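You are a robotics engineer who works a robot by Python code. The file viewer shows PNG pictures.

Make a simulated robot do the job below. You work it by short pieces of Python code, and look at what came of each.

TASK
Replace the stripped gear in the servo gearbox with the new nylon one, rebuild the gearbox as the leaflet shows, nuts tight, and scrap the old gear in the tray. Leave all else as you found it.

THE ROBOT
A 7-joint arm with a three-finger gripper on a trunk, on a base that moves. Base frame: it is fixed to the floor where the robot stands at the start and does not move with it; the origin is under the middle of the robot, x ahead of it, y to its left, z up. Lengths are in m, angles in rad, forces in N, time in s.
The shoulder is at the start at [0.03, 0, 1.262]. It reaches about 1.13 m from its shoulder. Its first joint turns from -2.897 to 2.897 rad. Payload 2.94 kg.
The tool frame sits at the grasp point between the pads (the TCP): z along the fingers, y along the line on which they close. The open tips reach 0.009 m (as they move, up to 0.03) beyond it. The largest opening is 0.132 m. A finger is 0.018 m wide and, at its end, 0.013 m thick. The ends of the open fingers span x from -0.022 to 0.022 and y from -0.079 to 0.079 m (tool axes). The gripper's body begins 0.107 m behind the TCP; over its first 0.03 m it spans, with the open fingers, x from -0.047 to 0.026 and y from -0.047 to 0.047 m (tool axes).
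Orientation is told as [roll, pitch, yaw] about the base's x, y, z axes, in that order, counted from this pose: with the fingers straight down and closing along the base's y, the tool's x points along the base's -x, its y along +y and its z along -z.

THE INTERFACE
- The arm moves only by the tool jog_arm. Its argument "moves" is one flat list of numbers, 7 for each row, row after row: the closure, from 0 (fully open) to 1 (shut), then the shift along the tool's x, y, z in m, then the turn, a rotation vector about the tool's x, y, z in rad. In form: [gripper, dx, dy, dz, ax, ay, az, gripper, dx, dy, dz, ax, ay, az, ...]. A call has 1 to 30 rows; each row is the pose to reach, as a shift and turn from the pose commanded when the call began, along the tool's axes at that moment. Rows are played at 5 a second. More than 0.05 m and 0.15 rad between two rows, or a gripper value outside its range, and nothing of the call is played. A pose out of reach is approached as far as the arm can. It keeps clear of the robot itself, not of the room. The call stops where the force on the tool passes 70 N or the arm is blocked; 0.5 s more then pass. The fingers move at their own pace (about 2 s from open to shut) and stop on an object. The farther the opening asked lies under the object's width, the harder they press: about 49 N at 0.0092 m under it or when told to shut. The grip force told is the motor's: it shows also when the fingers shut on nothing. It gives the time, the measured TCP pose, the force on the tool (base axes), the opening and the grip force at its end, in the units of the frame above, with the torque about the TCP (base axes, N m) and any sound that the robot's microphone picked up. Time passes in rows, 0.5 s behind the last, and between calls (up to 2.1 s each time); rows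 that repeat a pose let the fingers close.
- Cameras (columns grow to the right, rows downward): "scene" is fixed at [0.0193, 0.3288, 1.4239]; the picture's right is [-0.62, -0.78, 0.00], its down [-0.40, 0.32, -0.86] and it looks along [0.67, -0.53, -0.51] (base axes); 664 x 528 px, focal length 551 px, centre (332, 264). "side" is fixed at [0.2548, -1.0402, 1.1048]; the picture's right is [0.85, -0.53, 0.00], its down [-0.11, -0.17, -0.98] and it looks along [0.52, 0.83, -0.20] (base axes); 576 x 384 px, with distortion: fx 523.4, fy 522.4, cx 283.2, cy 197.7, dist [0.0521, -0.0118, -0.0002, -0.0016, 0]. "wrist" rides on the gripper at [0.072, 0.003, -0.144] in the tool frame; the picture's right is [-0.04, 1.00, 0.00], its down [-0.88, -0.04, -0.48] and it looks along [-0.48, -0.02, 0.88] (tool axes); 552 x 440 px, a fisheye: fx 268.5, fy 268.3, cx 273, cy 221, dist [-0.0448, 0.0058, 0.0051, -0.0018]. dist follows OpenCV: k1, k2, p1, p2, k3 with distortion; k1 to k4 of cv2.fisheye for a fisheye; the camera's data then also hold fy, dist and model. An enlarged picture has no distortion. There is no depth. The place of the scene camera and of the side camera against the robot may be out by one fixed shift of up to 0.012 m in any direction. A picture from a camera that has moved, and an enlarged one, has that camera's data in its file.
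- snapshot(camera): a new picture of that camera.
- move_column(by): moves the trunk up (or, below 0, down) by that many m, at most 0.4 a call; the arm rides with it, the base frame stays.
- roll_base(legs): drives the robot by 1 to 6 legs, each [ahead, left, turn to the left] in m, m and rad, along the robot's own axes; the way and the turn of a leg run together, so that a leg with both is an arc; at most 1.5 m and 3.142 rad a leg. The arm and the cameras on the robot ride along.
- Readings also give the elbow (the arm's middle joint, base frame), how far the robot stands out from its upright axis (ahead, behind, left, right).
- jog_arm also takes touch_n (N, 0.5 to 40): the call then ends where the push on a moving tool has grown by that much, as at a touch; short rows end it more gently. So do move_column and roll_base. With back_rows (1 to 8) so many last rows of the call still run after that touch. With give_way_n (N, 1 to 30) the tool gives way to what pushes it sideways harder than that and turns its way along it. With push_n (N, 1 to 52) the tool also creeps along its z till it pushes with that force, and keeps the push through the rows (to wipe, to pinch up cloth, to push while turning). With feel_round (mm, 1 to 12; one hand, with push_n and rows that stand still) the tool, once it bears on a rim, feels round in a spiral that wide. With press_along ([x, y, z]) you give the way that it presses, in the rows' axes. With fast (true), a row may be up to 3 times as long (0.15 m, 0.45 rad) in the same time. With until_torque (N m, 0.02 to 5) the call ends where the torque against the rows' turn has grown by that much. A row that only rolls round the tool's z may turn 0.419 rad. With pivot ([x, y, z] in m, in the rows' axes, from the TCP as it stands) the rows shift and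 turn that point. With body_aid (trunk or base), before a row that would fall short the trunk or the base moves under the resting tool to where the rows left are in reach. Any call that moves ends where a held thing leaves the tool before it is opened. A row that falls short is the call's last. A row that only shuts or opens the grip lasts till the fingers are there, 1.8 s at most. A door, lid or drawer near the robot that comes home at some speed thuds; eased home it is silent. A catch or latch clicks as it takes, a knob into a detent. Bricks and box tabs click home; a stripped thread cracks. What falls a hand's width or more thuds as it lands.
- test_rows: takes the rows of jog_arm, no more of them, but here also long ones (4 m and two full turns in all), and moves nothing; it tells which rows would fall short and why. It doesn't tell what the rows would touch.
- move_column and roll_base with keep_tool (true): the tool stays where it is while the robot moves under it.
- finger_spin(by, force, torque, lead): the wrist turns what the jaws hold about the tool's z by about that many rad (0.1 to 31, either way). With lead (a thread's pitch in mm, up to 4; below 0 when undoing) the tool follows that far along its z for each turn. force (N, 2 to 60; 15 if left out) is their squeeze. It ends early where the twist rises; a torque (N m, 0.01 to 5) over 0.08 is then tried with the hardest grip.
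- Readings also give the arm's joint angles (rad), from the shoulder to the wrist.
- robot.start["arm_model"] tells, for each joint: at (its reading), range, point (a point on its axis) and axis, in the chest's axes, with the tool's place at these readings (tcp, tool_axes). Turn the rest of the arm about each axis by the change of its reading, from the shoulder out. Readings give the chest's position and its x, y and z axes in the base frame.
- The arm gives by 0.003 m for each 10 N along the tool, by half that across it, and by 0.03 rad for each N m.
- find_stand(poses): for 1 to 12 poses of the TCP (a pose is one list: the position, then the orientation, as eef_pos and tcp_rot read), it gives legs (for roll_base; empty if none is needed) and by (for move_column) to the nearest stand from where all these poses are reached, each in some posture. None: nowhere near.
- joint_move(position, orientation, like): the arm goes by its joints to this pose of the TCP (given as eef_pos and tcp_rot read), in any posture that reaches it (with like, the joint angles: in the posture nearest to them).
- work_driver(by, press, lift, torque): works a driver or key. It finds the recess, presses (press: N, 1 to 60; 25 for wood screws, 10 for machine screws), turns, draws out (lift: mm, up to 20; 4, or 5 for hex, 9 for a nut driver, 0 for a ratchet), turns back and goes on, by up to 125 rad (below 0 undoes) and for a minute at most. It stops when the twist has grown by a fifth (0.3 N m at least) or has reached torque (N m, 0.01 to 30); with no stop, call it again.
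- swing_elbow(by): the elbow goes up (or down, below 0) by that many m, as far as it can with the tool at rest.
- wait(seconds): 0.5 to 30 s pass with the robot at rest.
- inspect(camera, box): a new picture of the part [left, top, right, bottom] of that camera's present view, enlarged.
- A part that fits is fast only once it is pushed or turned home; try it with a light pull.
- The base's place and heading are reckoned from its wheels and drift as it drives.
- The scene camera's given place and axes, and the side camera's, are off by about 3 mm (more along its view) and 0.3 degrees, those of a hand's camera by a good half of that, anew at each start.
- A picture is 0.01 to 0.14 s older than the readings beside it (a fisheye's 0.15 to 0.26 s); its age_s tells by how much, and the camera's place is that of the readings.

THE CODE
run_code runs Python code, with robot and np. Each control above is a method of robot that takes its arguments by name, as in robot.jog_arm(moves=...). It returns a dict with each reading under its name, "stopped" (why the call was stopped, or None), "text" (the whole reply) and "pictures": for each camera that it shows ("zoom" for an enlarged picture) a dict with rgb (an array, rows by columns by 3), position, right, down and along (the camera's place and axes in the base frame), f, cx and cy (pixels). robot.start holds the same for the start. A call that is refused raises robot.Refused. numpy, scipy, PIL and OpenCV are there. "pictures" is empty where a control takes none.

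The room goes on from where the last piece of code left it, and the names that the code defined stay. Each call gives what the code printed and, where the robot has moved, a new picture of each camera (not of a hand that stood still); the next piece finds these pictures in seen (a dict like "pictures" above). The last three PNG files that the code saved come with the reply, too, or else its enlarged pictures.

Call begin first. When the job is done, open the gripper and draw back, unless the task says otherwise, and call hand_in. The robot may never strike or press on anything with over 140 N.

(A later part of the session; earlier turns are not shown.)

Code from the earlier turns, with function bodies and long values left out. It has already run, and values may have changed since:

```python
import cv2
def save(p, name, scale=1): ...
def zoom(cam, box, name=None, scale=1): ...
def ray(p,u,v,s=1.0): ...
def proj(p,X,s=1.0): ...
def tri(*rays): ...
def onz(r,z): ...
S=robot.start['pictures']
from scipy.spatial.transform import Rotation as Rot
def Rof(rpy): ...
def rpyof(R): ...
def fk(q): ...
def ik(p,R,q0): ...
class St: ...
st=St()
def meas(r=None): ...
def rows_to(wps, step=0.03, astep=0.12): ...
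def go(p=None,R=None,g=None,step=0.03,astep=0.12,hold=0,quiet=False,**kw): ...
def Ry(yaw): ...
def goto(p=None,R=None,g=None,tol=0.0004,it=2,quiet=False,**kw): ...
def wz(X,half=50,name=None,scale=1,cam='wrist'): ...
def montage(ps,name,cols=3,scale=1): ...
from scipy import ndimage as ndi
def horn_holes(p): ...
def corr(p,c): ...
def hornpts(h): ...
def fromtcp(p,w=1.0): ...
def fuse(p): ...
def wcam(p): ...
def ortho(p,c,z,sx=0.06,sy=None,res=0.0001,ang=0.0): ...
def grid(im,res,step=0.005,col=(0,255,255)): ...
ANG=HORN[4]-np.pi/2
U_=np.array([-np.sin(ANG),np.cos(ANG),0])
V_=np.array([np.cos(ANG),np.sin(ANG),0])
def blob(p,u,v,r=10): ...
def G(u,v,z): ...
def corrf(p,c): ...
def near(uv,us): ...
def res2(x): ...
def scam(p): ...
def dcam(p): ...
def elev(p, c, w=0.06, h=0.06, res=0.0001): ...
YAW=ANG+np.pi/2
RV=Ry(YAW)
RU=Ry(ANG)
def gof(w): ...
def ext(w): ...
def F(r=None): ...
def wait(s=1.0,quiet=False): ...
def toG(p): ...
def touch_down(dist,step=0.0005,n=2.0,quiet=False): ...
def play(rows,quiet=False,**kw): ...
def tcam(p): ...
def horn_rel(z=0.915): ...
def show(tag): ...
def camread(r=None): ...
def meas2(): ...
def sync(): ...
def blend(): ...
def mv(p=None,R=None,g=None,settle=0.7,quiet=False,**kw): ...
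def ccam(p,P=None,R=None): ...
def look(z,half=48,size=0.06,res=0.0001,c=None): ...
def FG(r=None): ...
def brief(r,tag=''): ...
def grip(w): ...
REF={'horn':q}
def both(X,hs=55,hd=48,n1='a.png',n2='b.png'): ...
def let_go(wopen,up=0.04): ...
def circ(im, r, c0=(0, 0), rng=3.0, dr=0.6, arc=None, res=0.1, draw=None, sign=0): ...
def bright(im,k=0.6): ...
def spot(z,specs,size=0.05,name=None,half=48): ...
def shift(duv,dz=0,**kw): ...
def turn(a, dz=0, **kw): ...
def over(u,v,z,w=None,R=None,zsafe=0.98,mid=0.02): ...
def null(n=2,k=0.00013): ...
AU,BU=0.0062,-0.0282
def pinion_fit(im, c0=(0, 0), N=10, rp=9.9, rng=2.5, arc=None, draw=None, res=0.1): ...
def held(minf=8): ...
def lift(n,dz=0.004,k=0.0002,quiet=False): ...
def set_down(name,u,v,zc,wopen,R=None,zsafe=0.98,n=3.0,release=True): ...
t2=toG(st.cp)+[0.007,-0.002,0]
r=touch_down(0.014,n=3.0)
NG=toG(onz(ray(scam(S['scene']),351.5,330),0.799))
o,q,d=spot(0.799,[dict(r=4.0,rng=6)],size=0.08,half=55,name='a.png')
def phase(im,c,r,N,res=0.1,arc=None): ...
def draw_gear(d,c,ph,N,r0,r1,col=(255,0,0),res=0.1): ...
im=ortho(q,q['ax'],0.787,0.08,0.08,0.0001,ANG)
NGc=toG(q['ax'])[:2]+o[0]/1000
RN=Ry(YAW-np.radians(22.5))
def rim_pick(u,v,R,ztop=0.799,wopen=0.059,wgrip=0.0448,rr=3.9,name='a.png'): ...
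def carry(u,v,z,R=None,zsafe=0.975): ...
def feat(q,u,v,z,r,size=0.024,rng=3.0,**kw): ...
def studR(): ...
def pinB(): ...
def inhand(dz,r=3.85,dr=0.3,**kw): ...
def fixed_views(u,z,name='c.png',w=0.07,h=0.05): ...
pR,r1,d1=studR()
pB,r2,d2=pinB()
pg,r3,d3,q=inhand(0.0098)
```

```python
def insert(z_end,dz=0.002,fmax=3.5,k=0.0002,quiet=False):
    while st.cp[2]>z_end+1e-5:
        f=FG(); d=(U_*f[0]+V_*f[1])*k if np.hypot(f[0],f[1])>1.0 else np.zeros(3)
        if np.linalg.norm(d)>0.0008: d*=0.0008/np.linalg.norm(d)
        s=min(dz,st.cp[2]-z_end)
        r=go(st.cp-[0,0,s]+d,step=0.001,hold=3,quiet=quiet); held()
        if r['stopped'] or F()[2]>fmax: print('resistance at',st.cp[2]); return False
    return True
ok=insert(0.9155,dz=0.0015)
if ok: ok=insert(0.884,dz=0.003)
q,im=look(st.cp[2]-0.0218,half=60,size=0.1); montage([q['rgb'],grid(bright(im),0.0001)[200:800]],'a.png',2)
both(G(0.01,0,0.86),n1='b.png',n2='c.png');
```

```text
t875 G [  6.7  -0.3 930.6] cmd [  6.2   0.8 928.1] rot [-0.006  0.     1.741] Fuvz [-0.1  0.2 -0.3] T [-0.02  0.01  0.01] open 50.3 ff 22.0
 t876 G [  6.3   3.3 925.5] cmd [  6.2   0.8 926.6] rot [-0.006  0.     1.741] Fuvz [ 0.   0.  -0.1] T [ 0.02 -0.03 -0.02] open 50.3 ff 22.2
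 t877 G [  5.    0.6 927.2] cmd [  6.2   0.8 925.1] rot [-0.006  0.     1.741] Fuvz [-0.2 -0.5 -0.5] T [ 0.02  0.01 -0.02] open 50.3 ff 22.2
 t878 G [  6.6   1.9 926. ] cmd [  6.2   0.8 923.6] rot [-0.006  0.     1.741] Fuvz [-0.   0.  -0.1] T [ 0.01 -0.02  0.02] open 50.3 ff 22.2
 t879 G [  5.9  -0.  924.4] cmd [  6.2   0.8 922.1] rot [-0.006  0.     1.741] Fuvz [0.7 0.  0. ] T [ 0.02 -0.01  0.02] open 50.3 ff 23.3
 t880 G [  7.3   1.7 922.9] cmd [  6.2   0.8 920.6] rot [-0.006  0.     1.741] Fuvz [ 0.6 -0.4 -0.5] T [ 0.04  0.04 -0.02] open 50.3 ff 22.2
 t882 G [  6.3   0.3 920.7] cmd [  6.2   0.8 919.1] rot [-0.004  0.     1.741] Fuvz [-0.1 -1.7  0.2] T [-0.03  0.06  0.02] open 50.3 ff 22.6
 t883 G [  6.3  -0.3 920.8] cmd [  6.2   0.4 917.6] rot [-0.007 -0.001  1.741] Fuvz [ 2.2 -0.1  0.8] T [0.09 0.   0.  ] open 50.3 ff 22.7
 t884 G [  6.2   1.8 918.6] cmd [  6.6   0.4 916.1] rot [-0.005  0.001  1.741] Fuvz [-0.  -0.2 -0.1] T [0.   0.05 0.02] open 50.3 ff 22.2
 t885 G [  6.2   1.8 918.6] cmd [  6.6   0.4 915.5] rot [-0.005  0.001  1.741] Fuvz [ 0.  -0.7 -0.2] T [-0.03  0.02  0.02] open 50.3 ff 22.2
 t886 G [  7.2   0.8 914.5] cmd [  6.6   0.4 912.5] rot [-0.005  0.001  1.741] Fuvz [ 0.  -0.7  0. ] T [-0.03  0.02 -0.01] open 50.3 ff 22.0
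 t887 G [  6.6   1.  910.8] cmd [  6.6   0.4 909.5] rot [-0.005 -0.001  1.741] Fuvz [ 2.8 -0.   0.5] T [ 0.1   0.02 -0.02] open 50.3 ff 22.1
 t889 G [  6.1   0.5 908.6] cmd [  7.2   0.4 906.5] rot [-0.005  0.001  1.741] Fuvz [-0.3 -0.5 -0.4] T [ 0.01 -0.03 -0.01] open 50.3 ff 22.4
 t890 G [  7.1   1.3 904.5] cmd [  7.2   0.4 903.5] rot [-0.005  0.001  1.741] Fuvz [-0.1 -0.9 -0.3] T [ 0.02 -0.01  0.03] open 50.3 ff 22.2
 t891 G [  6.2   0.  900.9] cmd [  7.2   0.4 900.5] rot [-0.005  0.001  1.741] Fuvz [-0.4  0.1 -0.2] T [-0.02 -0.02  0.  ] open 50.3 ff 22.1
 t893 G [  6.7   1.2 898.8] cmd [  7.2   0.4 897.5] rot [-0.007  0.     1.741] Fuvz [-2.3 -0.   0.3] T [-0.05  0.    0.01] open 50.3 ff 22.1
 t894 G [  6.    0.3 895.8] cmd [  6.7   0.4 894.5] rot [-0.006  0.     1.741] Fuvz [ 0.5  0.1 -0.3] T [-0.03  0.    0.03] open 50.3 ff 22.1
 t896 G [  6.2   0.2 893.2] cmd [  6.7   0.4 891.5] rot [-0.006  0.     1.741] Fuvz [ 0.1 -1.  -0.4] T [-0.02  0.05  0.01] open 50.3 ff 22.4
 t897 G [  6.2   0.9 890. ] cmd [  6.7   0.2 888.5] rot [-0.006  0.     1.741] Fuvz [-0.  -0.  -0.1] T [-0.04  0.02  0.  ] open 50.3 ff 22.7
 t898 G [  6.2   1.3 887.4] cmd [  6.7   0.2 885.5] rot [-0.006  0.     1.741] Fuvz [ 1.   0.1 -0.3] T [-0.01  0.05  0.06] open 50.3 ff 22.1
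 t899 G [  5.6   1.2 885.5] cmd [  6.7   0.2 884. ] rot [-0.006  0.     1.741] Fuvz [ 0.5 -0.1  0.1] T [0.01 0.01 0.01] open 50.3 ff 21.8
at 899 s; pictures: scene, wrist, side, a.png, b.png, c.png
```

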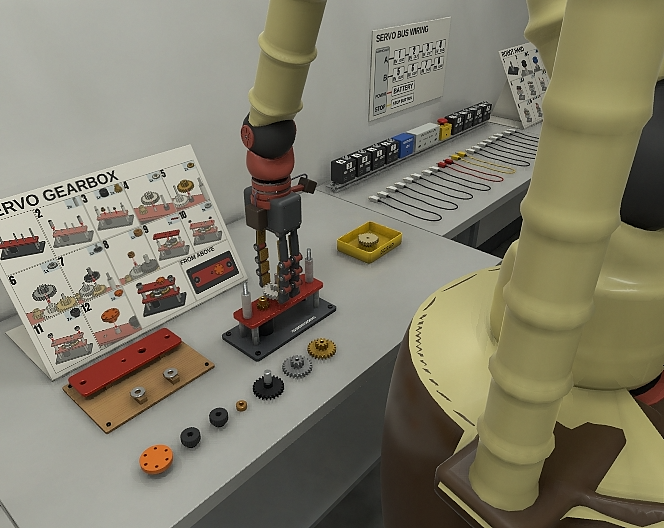

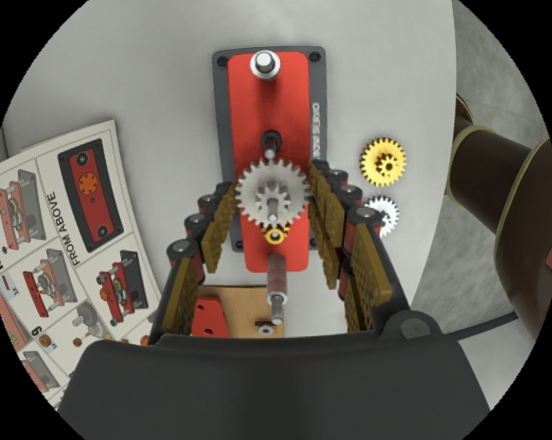

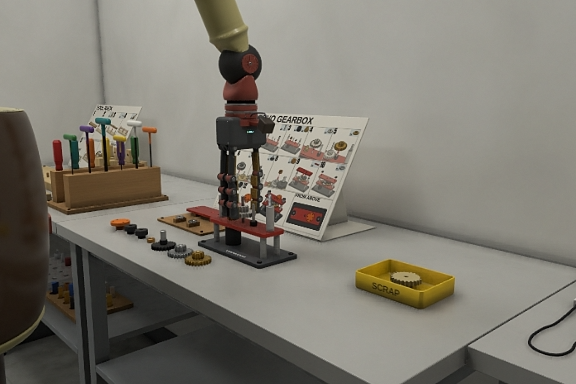

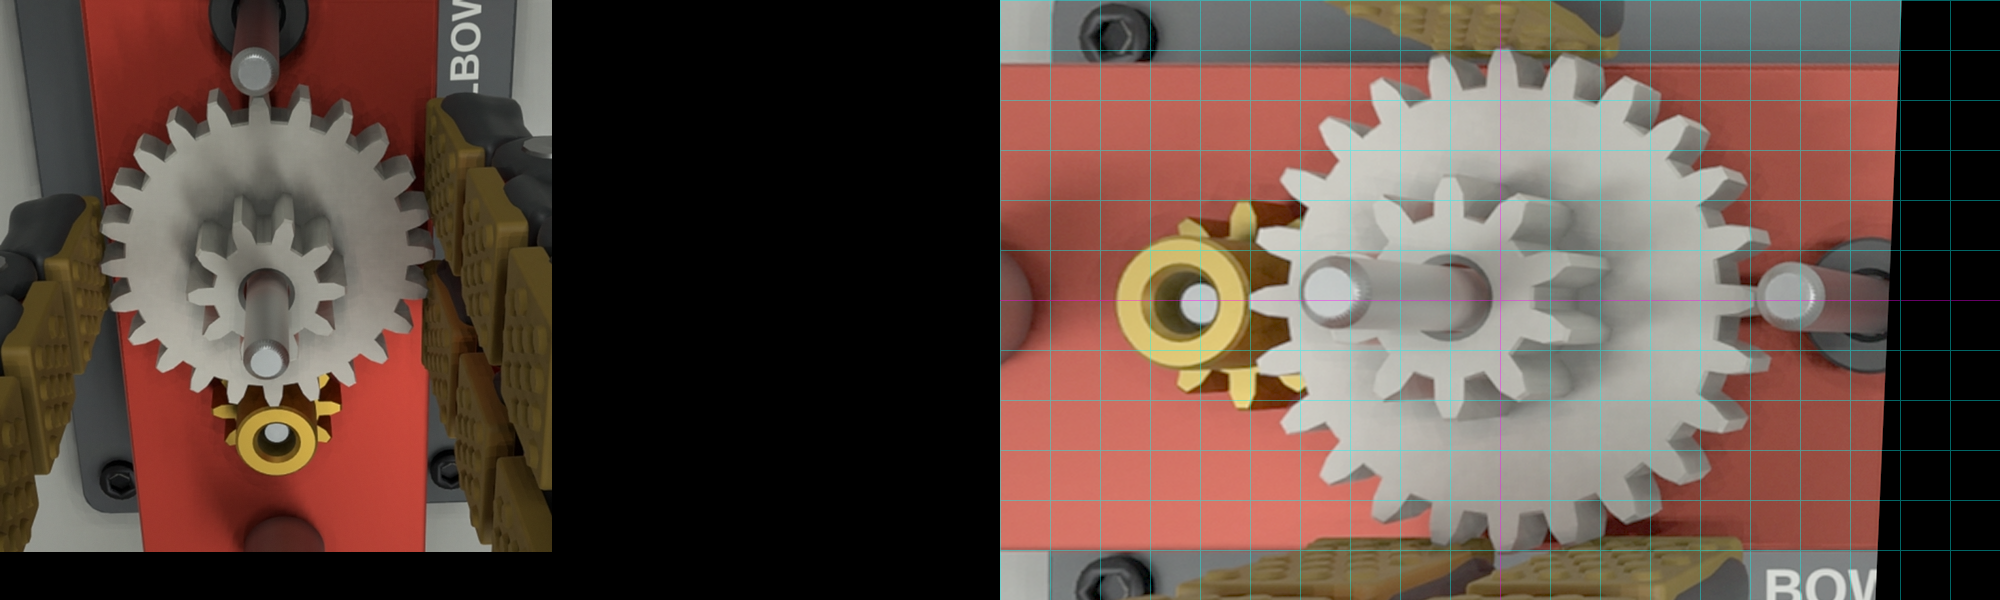

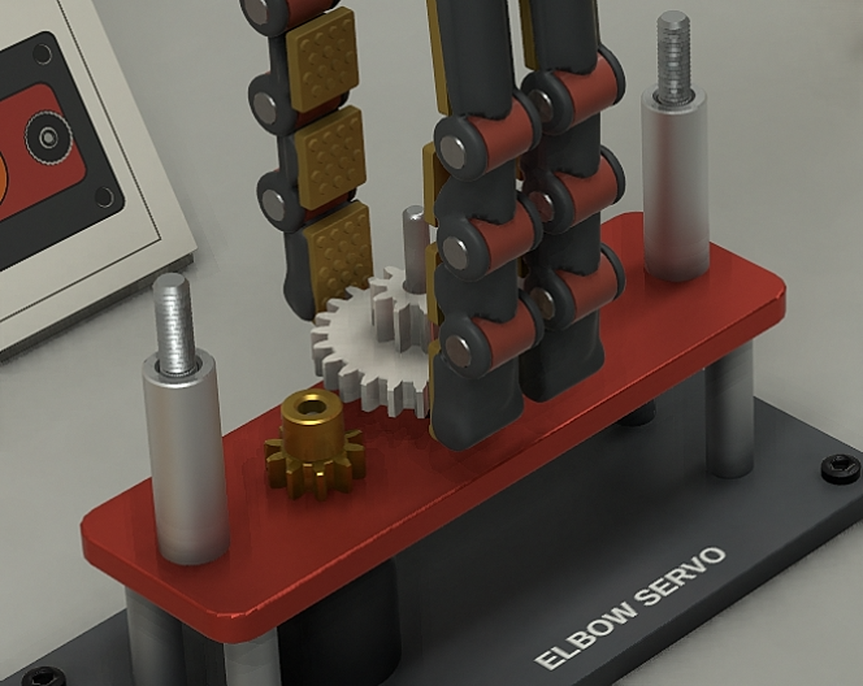

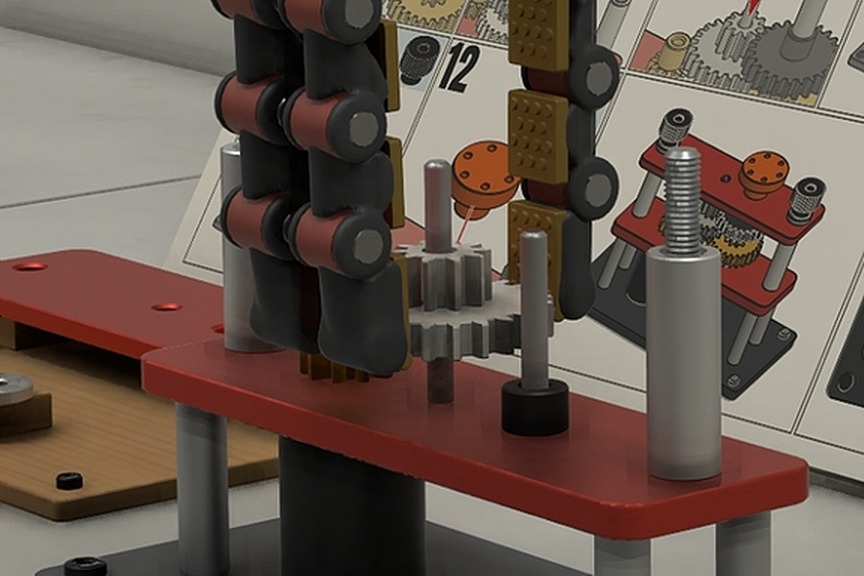

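```python
ok=insert(0.866,dz=0.0015,fmax=4.0)
both(G(0.01,0,0.85),n1='b.png',n2='c.png');
```

```text
t900 G [  6.4   0.1 884.1] cmd [  6.7   0.2 882.5] rot [-0.006  0.     1.741] Fuvz [-0.  -0.3 -0.4] T [ 0.02  0.02 -0.01] open 50.3 ff 22.3
 t902 G [  5.9   0.5 880.5] cmd [  6.7   0.2 881. ] rot [-0.006  0.     1.741] Fuvz [ 1.4 -0.8 -0.1] T [0.03 0.04 0.01] open 50.3 ff 22.4
 t903 G [  6.6   0.2 880.5] cmd [  7.    0.  879.5] rot [-0.006 -0.003  1.742] Fuvz [2.5 0.6 0.7] T [-0.02 -0.03 -0.02] open 50.3 ff 22.6
 t904 G [  6.5  -0.  878.9] cmd [  7.5   0.2 878. ] rot [-0.005 -0.002  1.742] Fuvz [-0.6  0.1 -0.2] T [-0.04 -0.02  0.  ] open 50.3 ff 22.7
 t905 G [  6.1   0.3 878. ] cmd [  7.5   0.2 876.5] rot [-0.005 -0.002  1.742] Fuvz [ 0.2  0.2 -0.5] T [0.   0.02 0.03] open 50.3 ff 22.6
 t906 G [  6.4   0.8 876.8] cmd [  7.5   0.2 875. ] rot [-0.007 -0.001  1.742] Fuvz [0.  1.9 0.5] T [-0.05  0.02  0.01] open 50.3 ff 22.1
 t907 G [  6.2   1.  875.4] cmd [  7.5   0.5 873.5] rot [-0.007 -0.001  1.742] Fuvz [-0.8  1.7  0. ] T [-0.06  0.    0.  ] open 50.3 ff 21.8
 t908 G [  6.5  -0.1 874.7] cmd [  7.4   0.9 872. ] rot [-0.005 -0.001  1.74 ] Fuvz [ 0.  -0.3  0. ] T [-0.02 -0.01 -0.02] open 50.3 ff 22.5
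 t909 G [  7.2   1.7 872.8] cmd [  7.4   0.9 870.5] rot [-0.005 -0.001  1.74 ] Fuvz [ 0.4 -1.2 -0.1] T [ 0.   -0.02 -0.02] open 50.3 ff 22.1
 t910 G [  6.8   0.4 870.2] cmd [  7.5   0.6 869. ] rot [-0.005 -0.001  1.74 ] Fuvz [ 0.3 -1.3  0.1] T [-0.01  0.05  0.02] open 50.3 ff 22.5
 t912 G [  5.5   0.8 870.3] cmd [  7.5   0.4 867.5] rot [-0.003 -0.001  1.74 ] Fuvz [ 0.3 -1.9  1.2] T [-0.01  0.09 -0.03] open 50.3 ff 22.4
 t913 G [  5.5   0.7 870.4] cmd [  7.6   0.  866. ] rot [-0.005 -0.001  1.74 ] Fuvz [0.4 0.2 3.8] T [-0.04  0.08 -0.01] open 50.3 ff 22.5
at 913 s; pictures: scene, wrist, side, b.png, c.png
```

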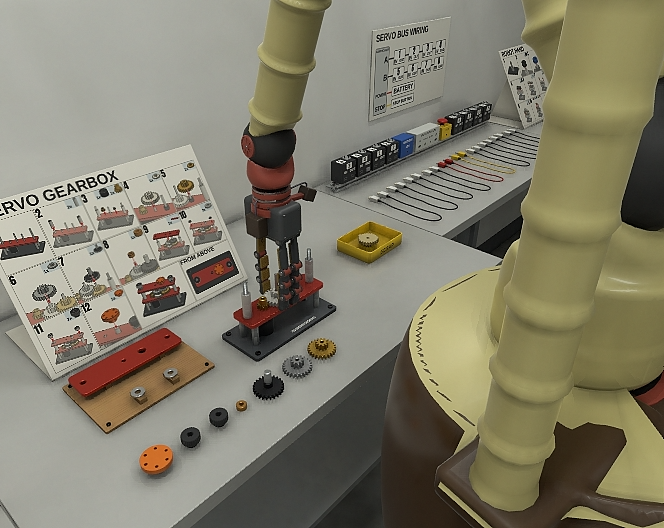

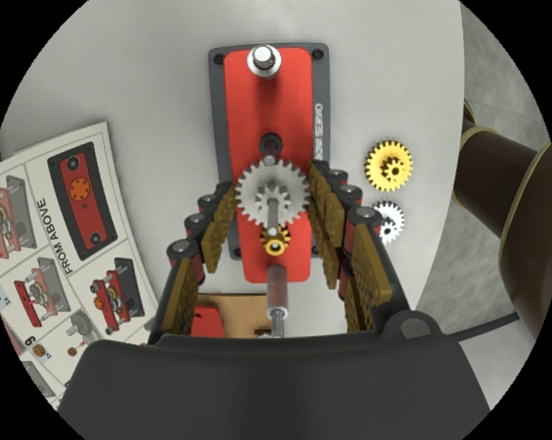

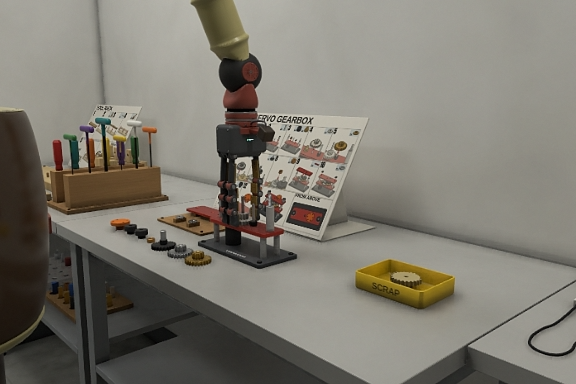

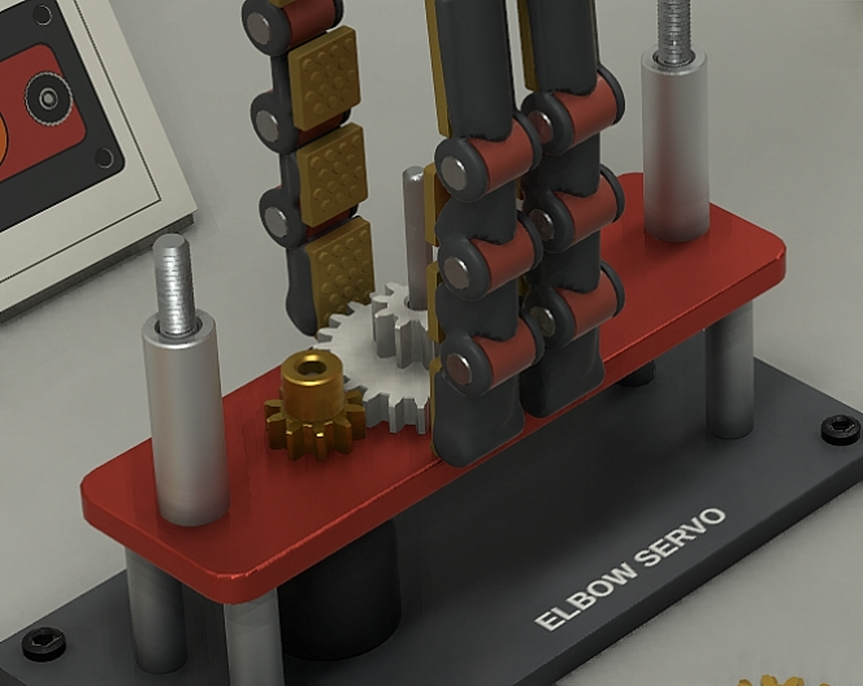

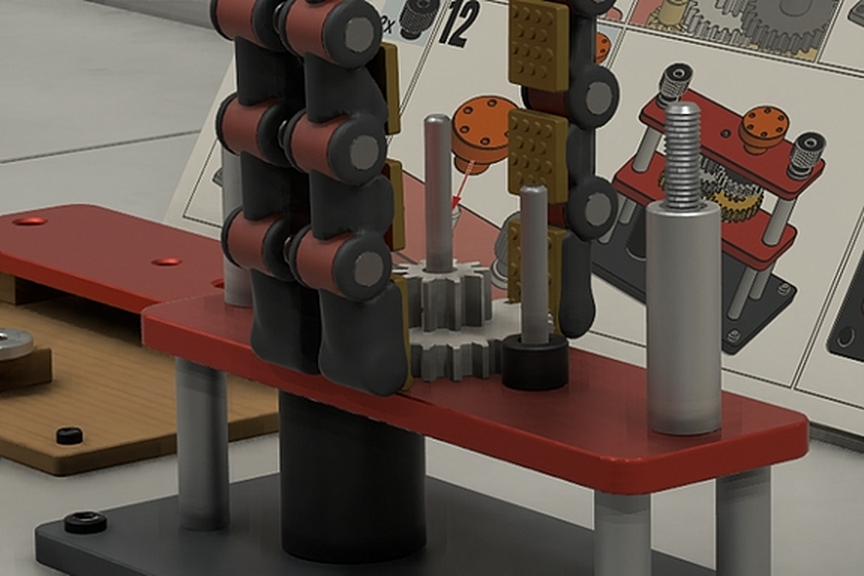

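```python
st.nz=1
def blend():
    st.n+=1; st.nz+=1; a=max(1/st.n,0.08); az=max(1/st.nz,0.15)
    P,Rm=meas2(); st.cp=st.cp+np.array([a,a,az])*(P-st.cp); st.cR=st.cR@Rot.from_rotvec(a*Rot.from_matrix(st.cR.T@Rm).as_rotvec()).as_matrix()
def touch_down(dist,step=0.0005,n=3.0,quiet=False):
    r=go(st.cp-[0,0,dist],step=step,touch_n=n,quiet=quiet)
    if r['stopped']: st.nz=1
    return r
go(st.cp+[0,0,0.0008],quiet=True)
let_go(0.060,up=0.065)
q,im=look(0.8475,half=60,size=0.1); montage([q['rgb'],grid(bright(im),0.0001)[200:800]],'a.png',2)
a1,b1=both(G(0,0,0.86),n1='b.png',n2=None)
montage([grid(elev(c,G(AU,0,0.86),0.07,0.06),0.0001) for c in (REF['old_fix'][1],b1)],'c.png',2)
```

```text
open t915 G [  7.6  -0.5 869.4] cmd [  7.6   0.  866.8] rot [-0.005  0.001  1.74 ] Fuvz [ 0.1 -0.3  0.2] T [0.04 0.01 0.01] open 60.5 ff 0.1
at 917 s; pictures: scene, wrist, side, a.png, b.png, c.png
```

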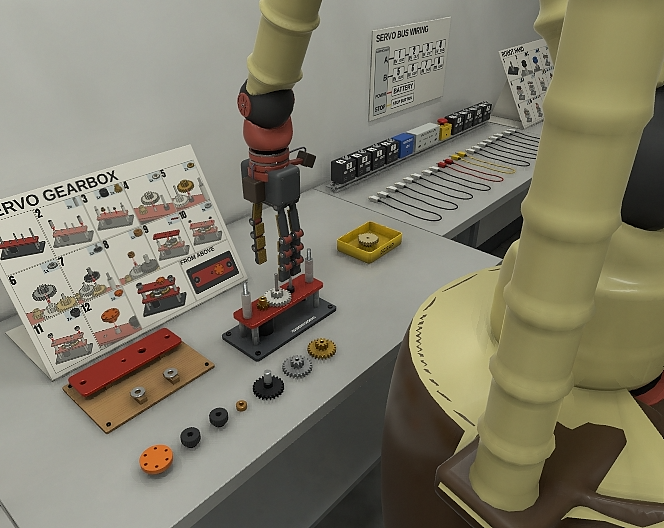

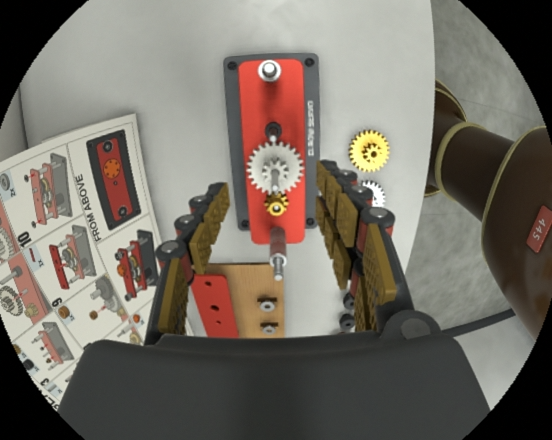

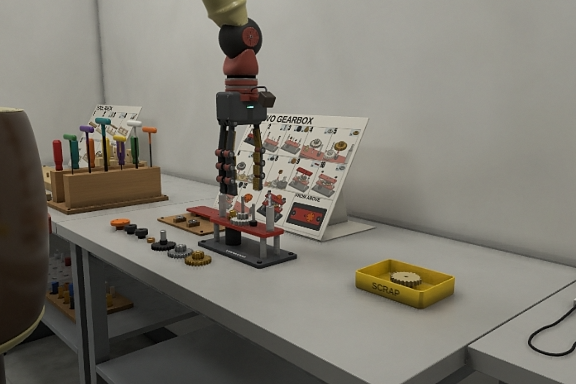

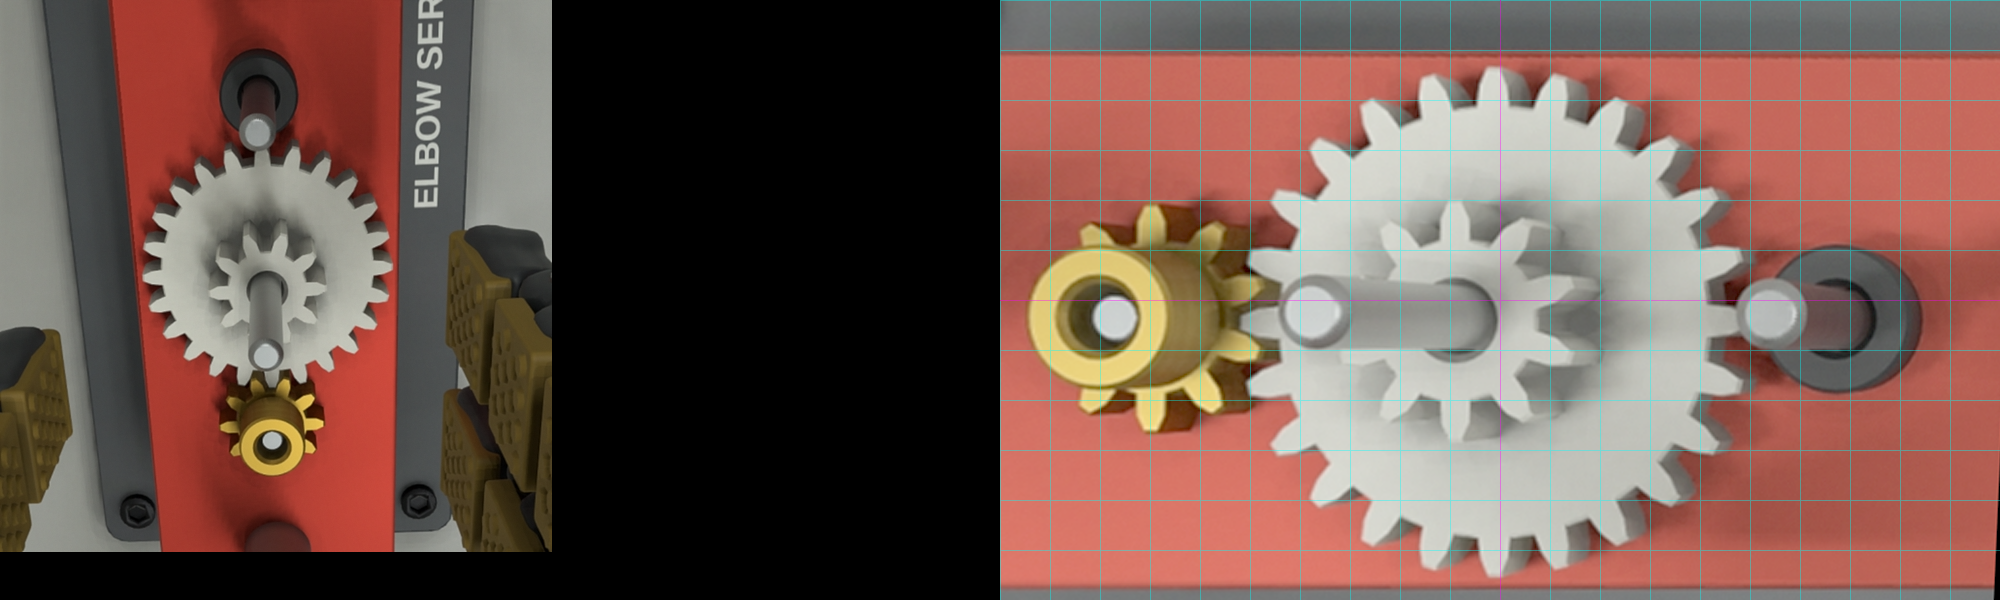

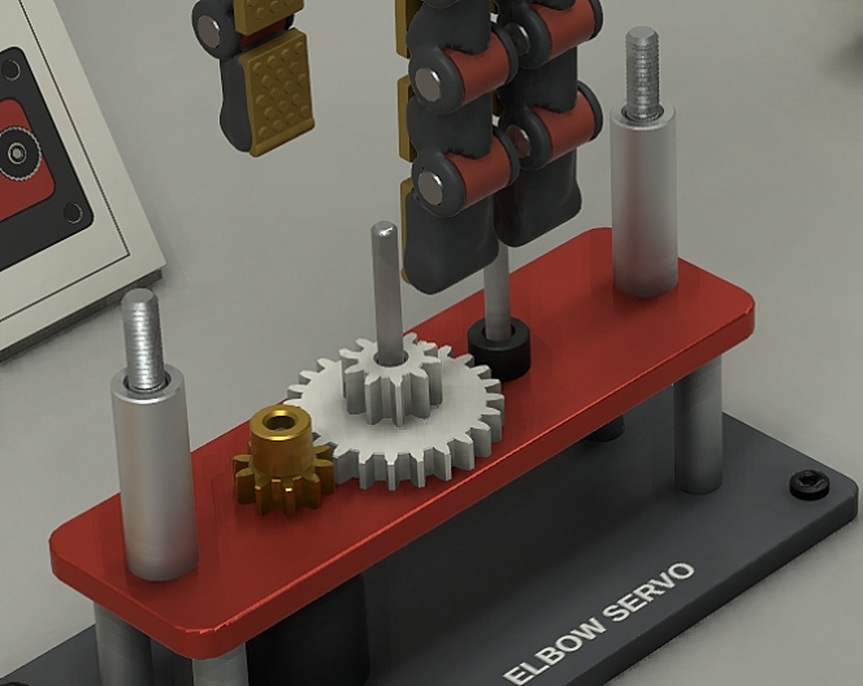

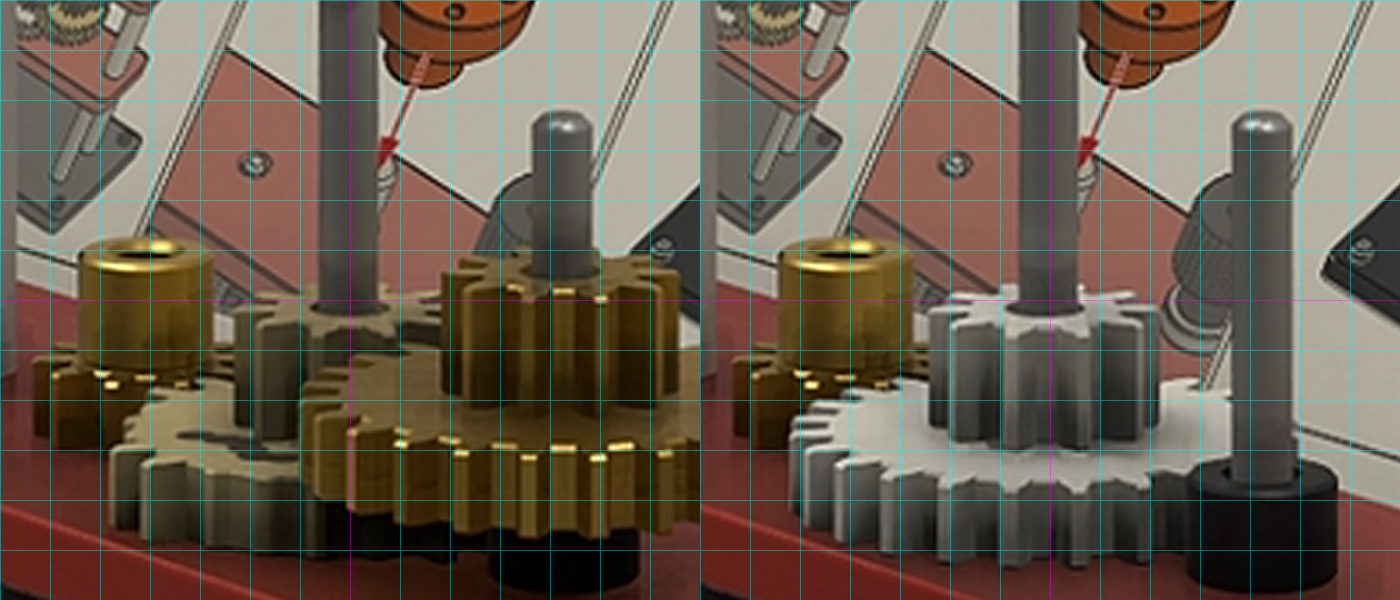

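```python
over(0.006,-0.109,0.86,0.059)
z0,cin,qin=rim_pick(0.006,-0.109,RV,rr=4.0)
im=ortho(qin,qin['ax'],st.cp[2]-0.0218,0.07,0.07,0.0001,ANG); print('phase',phase(im,cin,23.2,24,arc=[(-45,45),(135,225)]))
```

```text
t924 G [   5.2 -110.2  859.9] cmd [   6.  -109.1  860.1] rot [-0.004 -0.002  1.741] Fuvz [-0.   0.3 -0.1] T [-0.04 -0.01 -0.01] open 59.3 ff 0.1
   circle [-0.95 -0.15] r 4.05 s 1.94
   circle [ 0.05 -0.45] r 4.05 s 1.92
table t931 G [   5.  -108.   808.4] cmd [   5.5 -109.2  809.2] rot [-0.004 -0.002  1.741] Fuvz [0.8 0.2 1.6] T [0.02 0.05 0.  ] open 59.1 ff 0.1
grip t933 G [   5.3 -108.6  809.3] cmd [   5.5 -109.2  809.2] rot [0.    0.002 1.741] Fuvz [ 0.6 -1.1  1.5] T [-0.04  0.04 -0.02] open 50.3 ff 26.6
   circle [0.65 0.  ] r 4.05 s 1.89
lifted t936 G [   5.8 -107.9  816.2] cmd [   5.5 -109.2  815.2] rot [-0.002  0.002  1.741] Fuvz [-0.1 -0.  -1.3] T [-0.02 -0.01  0.02] open 50.3 ff 26.4
   circle [0.65 0.  ] r 4.05 s 1.92
phase 0.37111836386744707
at 936 s; pictures: scene, wrist, side, a.png
```

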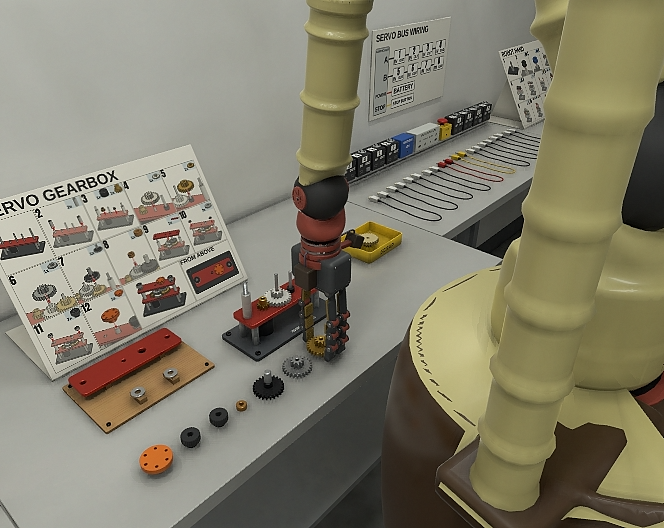

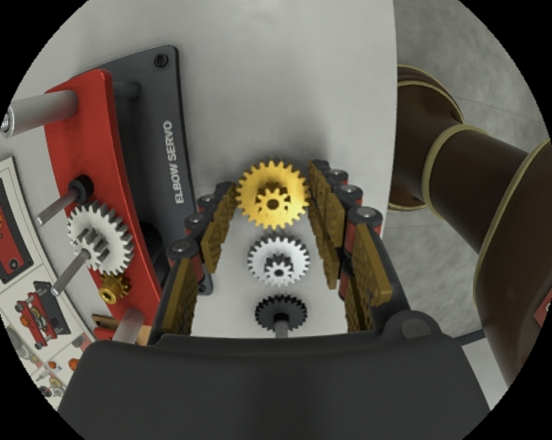

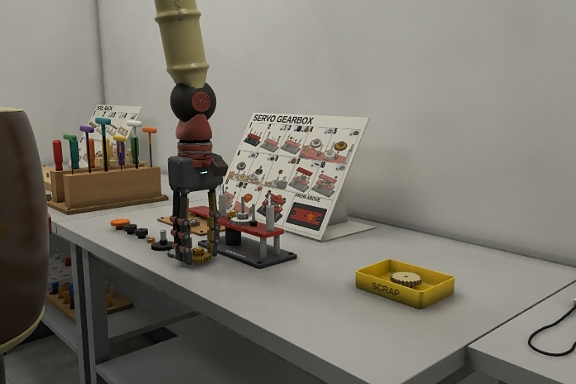

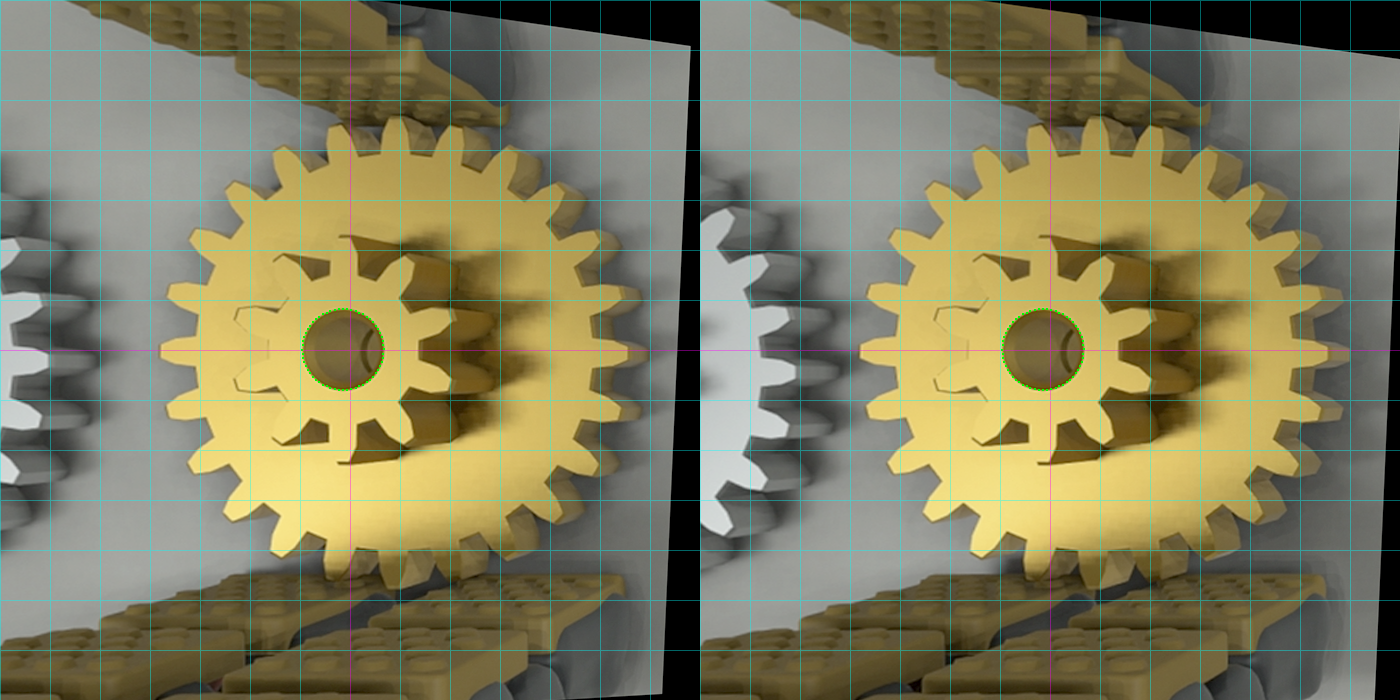

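```python
def align(target,dz,r,tol=0.7,it=3,**kw):
    for i in range(it+1):
        pR,r1,d1=studR(); pg,r3,d3,q=inhand(dz,r,**kw)
        e=np.array([target,0.0])-(pg-pR); print('  studR',pR.round(2),'part',pg.round(2),'r',round(r3,2),'err',e.round(2))
        if np.linalg.norm(e)<tol or i==it: break
        shift(e*0.6)
    montage([d1,d3],'a.png',2,1.5)
    return e
carry(BU-0.0005,0.0008,0.9195)
align(49.9,0.0098,4.0)
fixed_views(BU,0.89);
```

```text
t944 G [-28.2   2.3 921.1] cmd [-28.6   0.9 919.9] rot [-0.002  0.002  1.741] Fuvz [-0.  -0.  -1.4] T [-0.05  0.    0.  ] open 50.3 ff 26.3
  studR [-79.    0.4] part [-28.2    0.86] r 4.05 err [-0.9  -0.46]
  studR [-78.15   0.6 ] part [-28.79   0.55] r 4.05 err [0.54 0.05]
at 946 s; pictures: scene, wrist, side, a.png, c.png
```

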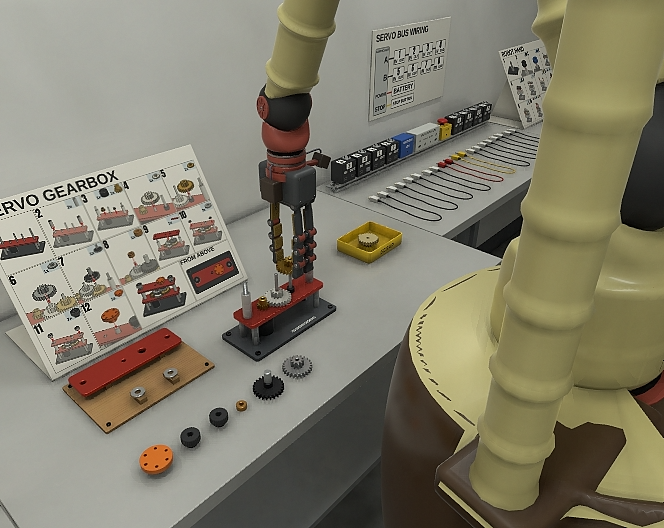

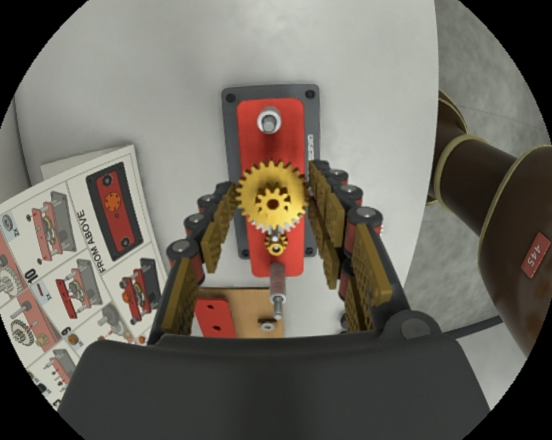

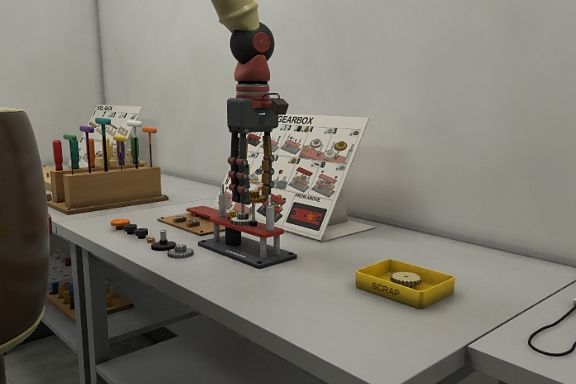

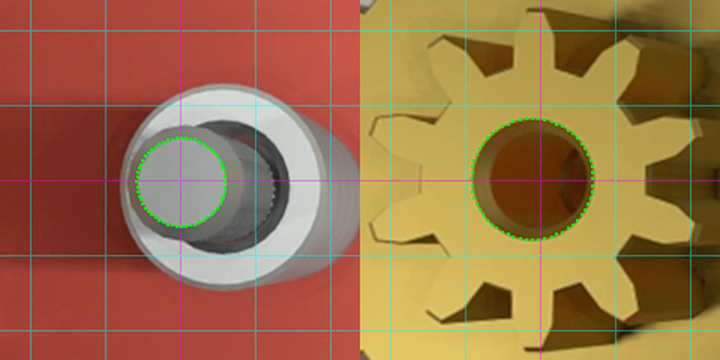

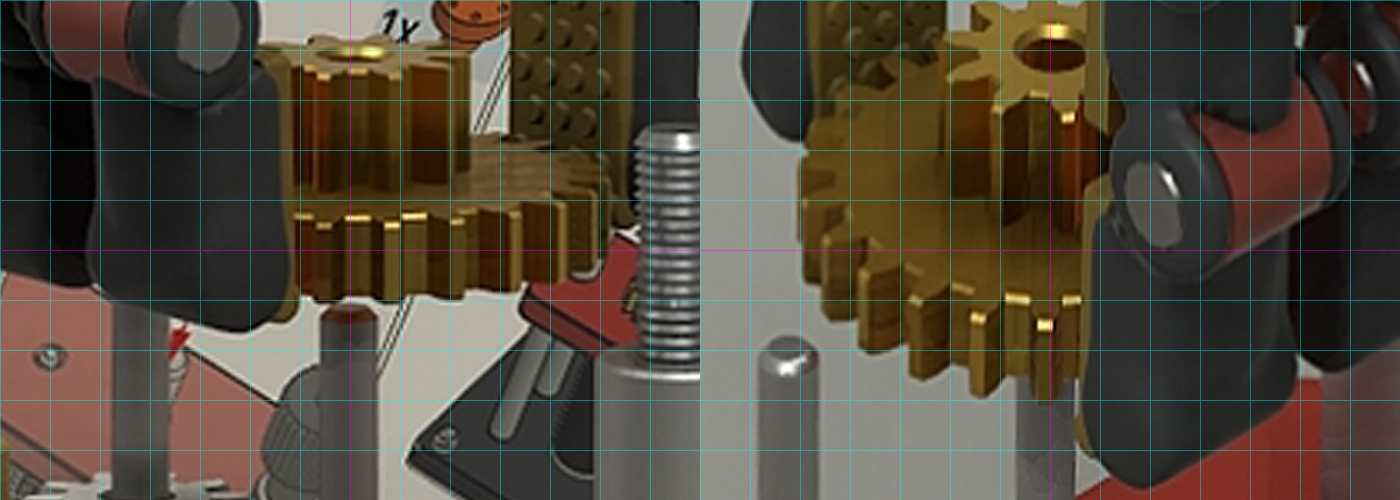

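```python
ok=insert(0.906,dz=0.0015)
if ok: ok=insert(0.893,dz=0.003)
if ok: ok=insert(0.875,dz=0.0015,fmax=3.0)
both(G(-0.01,0,0.86),n1='b.png',n2='c.png');
```

```text
t947 G [-29.7   0.1 919.5] cmd [-29.2   0.5 918.5] rot [-0.002  0.002  1.741] Fuvz [ 0.1  0.2 -1.4] T [-0.01  0.02  0.  ] open 50.3 ff 26.4
 t948 G [-27.7   2.2 917.6] cmd [-29.2   0.5 917. ] rot [-0.002  0.002  1.741] Fuvz [ 0.   0.2 -1.3] T [-0.01  0.01  0.  ] open 50.3 ff 26.2
 t949 G [-29.8   2.3 915.1] cmd [-29.2   0.5 915.5] rot [-0.002  0.002  1.741] Fuvz [-0.4  0.  -1.5] T [ 0.02  0.01 -0.01] open 50.3 ff 26.4
 t950 G [-30.5   1.3 913.4] cmd [-29.2   0.5 914. ] rot [-0.002  0.002  1.741] Fuvz [ 0.1  0.1 -1.2] T [-0.03 -0.03  0.02] open 50.3 ff 26.1
 t951 G [-28.8   2.1 913.8] cmd [-29.2   0.5 912.5] rot [-0.002  0.002  1.741] Fuvz [-0.4 -0.1 -1.2] T [0.01 0.   0.01] open 50.3 ff 26.7
 t952 G [-29.9   0.  910.9] cmd [-29.2   0.5 911. ] rot [-0.002  0.     1.741] Fuvz [ 0.9  0.4 -1.6] T [0.04 0.03 0.01] open 50.3 ff 25.7
 t954 G [-30.    1.7 908.6] cmd [-29.    0.6 909.5] rot [0.002 0.002 1.741] Fuvz [ 0.2 -2.4 -1.4] T [-0.03  0.09  0.  ] open 50.3 ff 26.5
 t955 G [-28.7   2.3 907.5] cmd [-29.    0.2 908. ] rot [0.002 0.    1.741] Fuvz [ 2.2 -3.1 -0.2] T [ 0.03  0.09 -0.01] open 50.3 ff 25.8
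 t956 G [-29.1   1.5 907.1] cmd [-28.6  -0.5 906.5] rot [-0.002  0.     1.741] Fuvz [ 2.6 -0.5 -1.3] T [ 0.1   0.04 -0.02] open 50.3 ff 26.5
 t957 G [-29.    1.  907.1] cmd [-28.1  -0.6 906. ] rot [-0.003 -0.001  1.741] Fuvz [ 2.2 -0.  -1.5] T [ 0.04 -0.05 -0.02] open 50.3 ff 26.5
 t958 G [-28.1   1.2 903.5] cmd [-27.6  -0.6 903. ] rot [-0.003 -0.001  1.741] Fuvz [-0.8  1.9 -0.7] T [-0.02 -0.06  0.01] open 50.3 ff 26.2
 t960 G [-29.6   0.5 900.2] cmd [-27.8  -0.2 900. ] rot [-0.003 -0.003  1.741] Fuvz [ 2.1  2.1 -0.9] T [ 0.05  0.   -0.02] open 50.3 ff 26.0
 t961 G [-29.    0.8 897.1] cmd [-27.4   0.2 897. ] rot [-0.003 -0.001  1.741] Fuvz [-0.9  1.7 -0.9] T [0.   0.01 0.  ] open 50.3 ff 26.1
 t963 G [-29.    0.9 894.7] cmd [-27.5   0.6 894. ] rot [-0.003 -0.001  1.741] Fuvz [-2.   2.  -0.6] T [-0.06 -0.06 -0.03] open 50.3 ff 26.2
 t964 G [-29.1   0.9 894.5] cmd [-27.9   1.  893. ] rot [-0.001 -0.001  1.741] Fuvz [ 0.1  0.7 -1.4] T [ 0.   -0.03 -0.01] open 50.3 ff 26.3
 t965 G [-28.6   0.8 892.9] cmd [-27.9   1.  891.5] rot [-0.001 -0.001  1.741] Fuvz [-1.6  0.1 -1.1] T [-0.02  0.    0.  ] open 50.3 ff 26.7
 t966 G [-28.4   1.  891.2] cmd [-28.2   1.  890. ] rot [-0.001 -0.001  1.741] Fuvz [-3.1 -0.7 -0.5] T [-0.08  0.03 -0.02] open 50.3 ff 26.6
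 t967 G [-29.1   2.  889.1] cmd [-28.9   0.8 888.5] rot [0.    0.    1.743] Fuvz [-1.5 -2.5 -0.7] T [-0.02  0.06  0.  ] open 50.3 ff 26.1
 t968 G [-29.8   0.7 887.7] cmd [-29.2   0.4 887. ] rot [ 0.    -0.002  1.743] Fuvz [ 0.6 -2.  -1. ] T [-0.03  0.04 -0.01] open 50.3 ff 26.1
 t970 G [-28.2   0.4 886.2] cmd [-29.1  -0.1 885.5] rot [-0.001  0.     1.743] Fuvz [-0.2 -0.1 -1.9] T [-0.01 -0.04  0.  ] open 50.3 ff 26.3
 t971 G [-28.4   0.7 883.4] cmd [-29.1  -0.1 884. ] rot [-0.001  0.     1.743] Fuvz [-0.1 -0.4 -1.5] T [ 0.01  0.05 -0.01] open 50.3 ff 26.1
 t972 G [-28.9   1.5 882.4] cmd [-29.1  -0.1 882.5] rot [-0.001  0.     1.743] Fuvz [-1.6 -0.  -1.5] T [-0.04  0.01 -0.04] open 50.3 ff 26.1
 t973 G [-29.5   2.  879.8] cmd [-29.4  -0.1 881. ] rot [-0.001  0.     1.743] Fuvz [-1.2  1.3 -0.8] T [-0.01  0.01  0.01] open 50.3 ff 25.7
 t974 G [-29.7   0.1 879.8] cmd [-29.6   0.2 879.5] rot [-0.001  0.     1.743] Fuvz [0.6 1.6 0.2] T [0.01 0.02 0.  ] open 50.3 ff 26.4
 t975 G [-29.7   0.2 879.7] cmd [-29.5   0.5 878. ] rot [-0.001 -0.002  1.743] Fuvz [ 1.3 -0.9  4.3] T [0.01 0.01 0.03] open 50.3 ff 26.4
resistance at 0.8780000000000006
at 975 s; pictures: scene, wrist, side, b.png, c.png
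```

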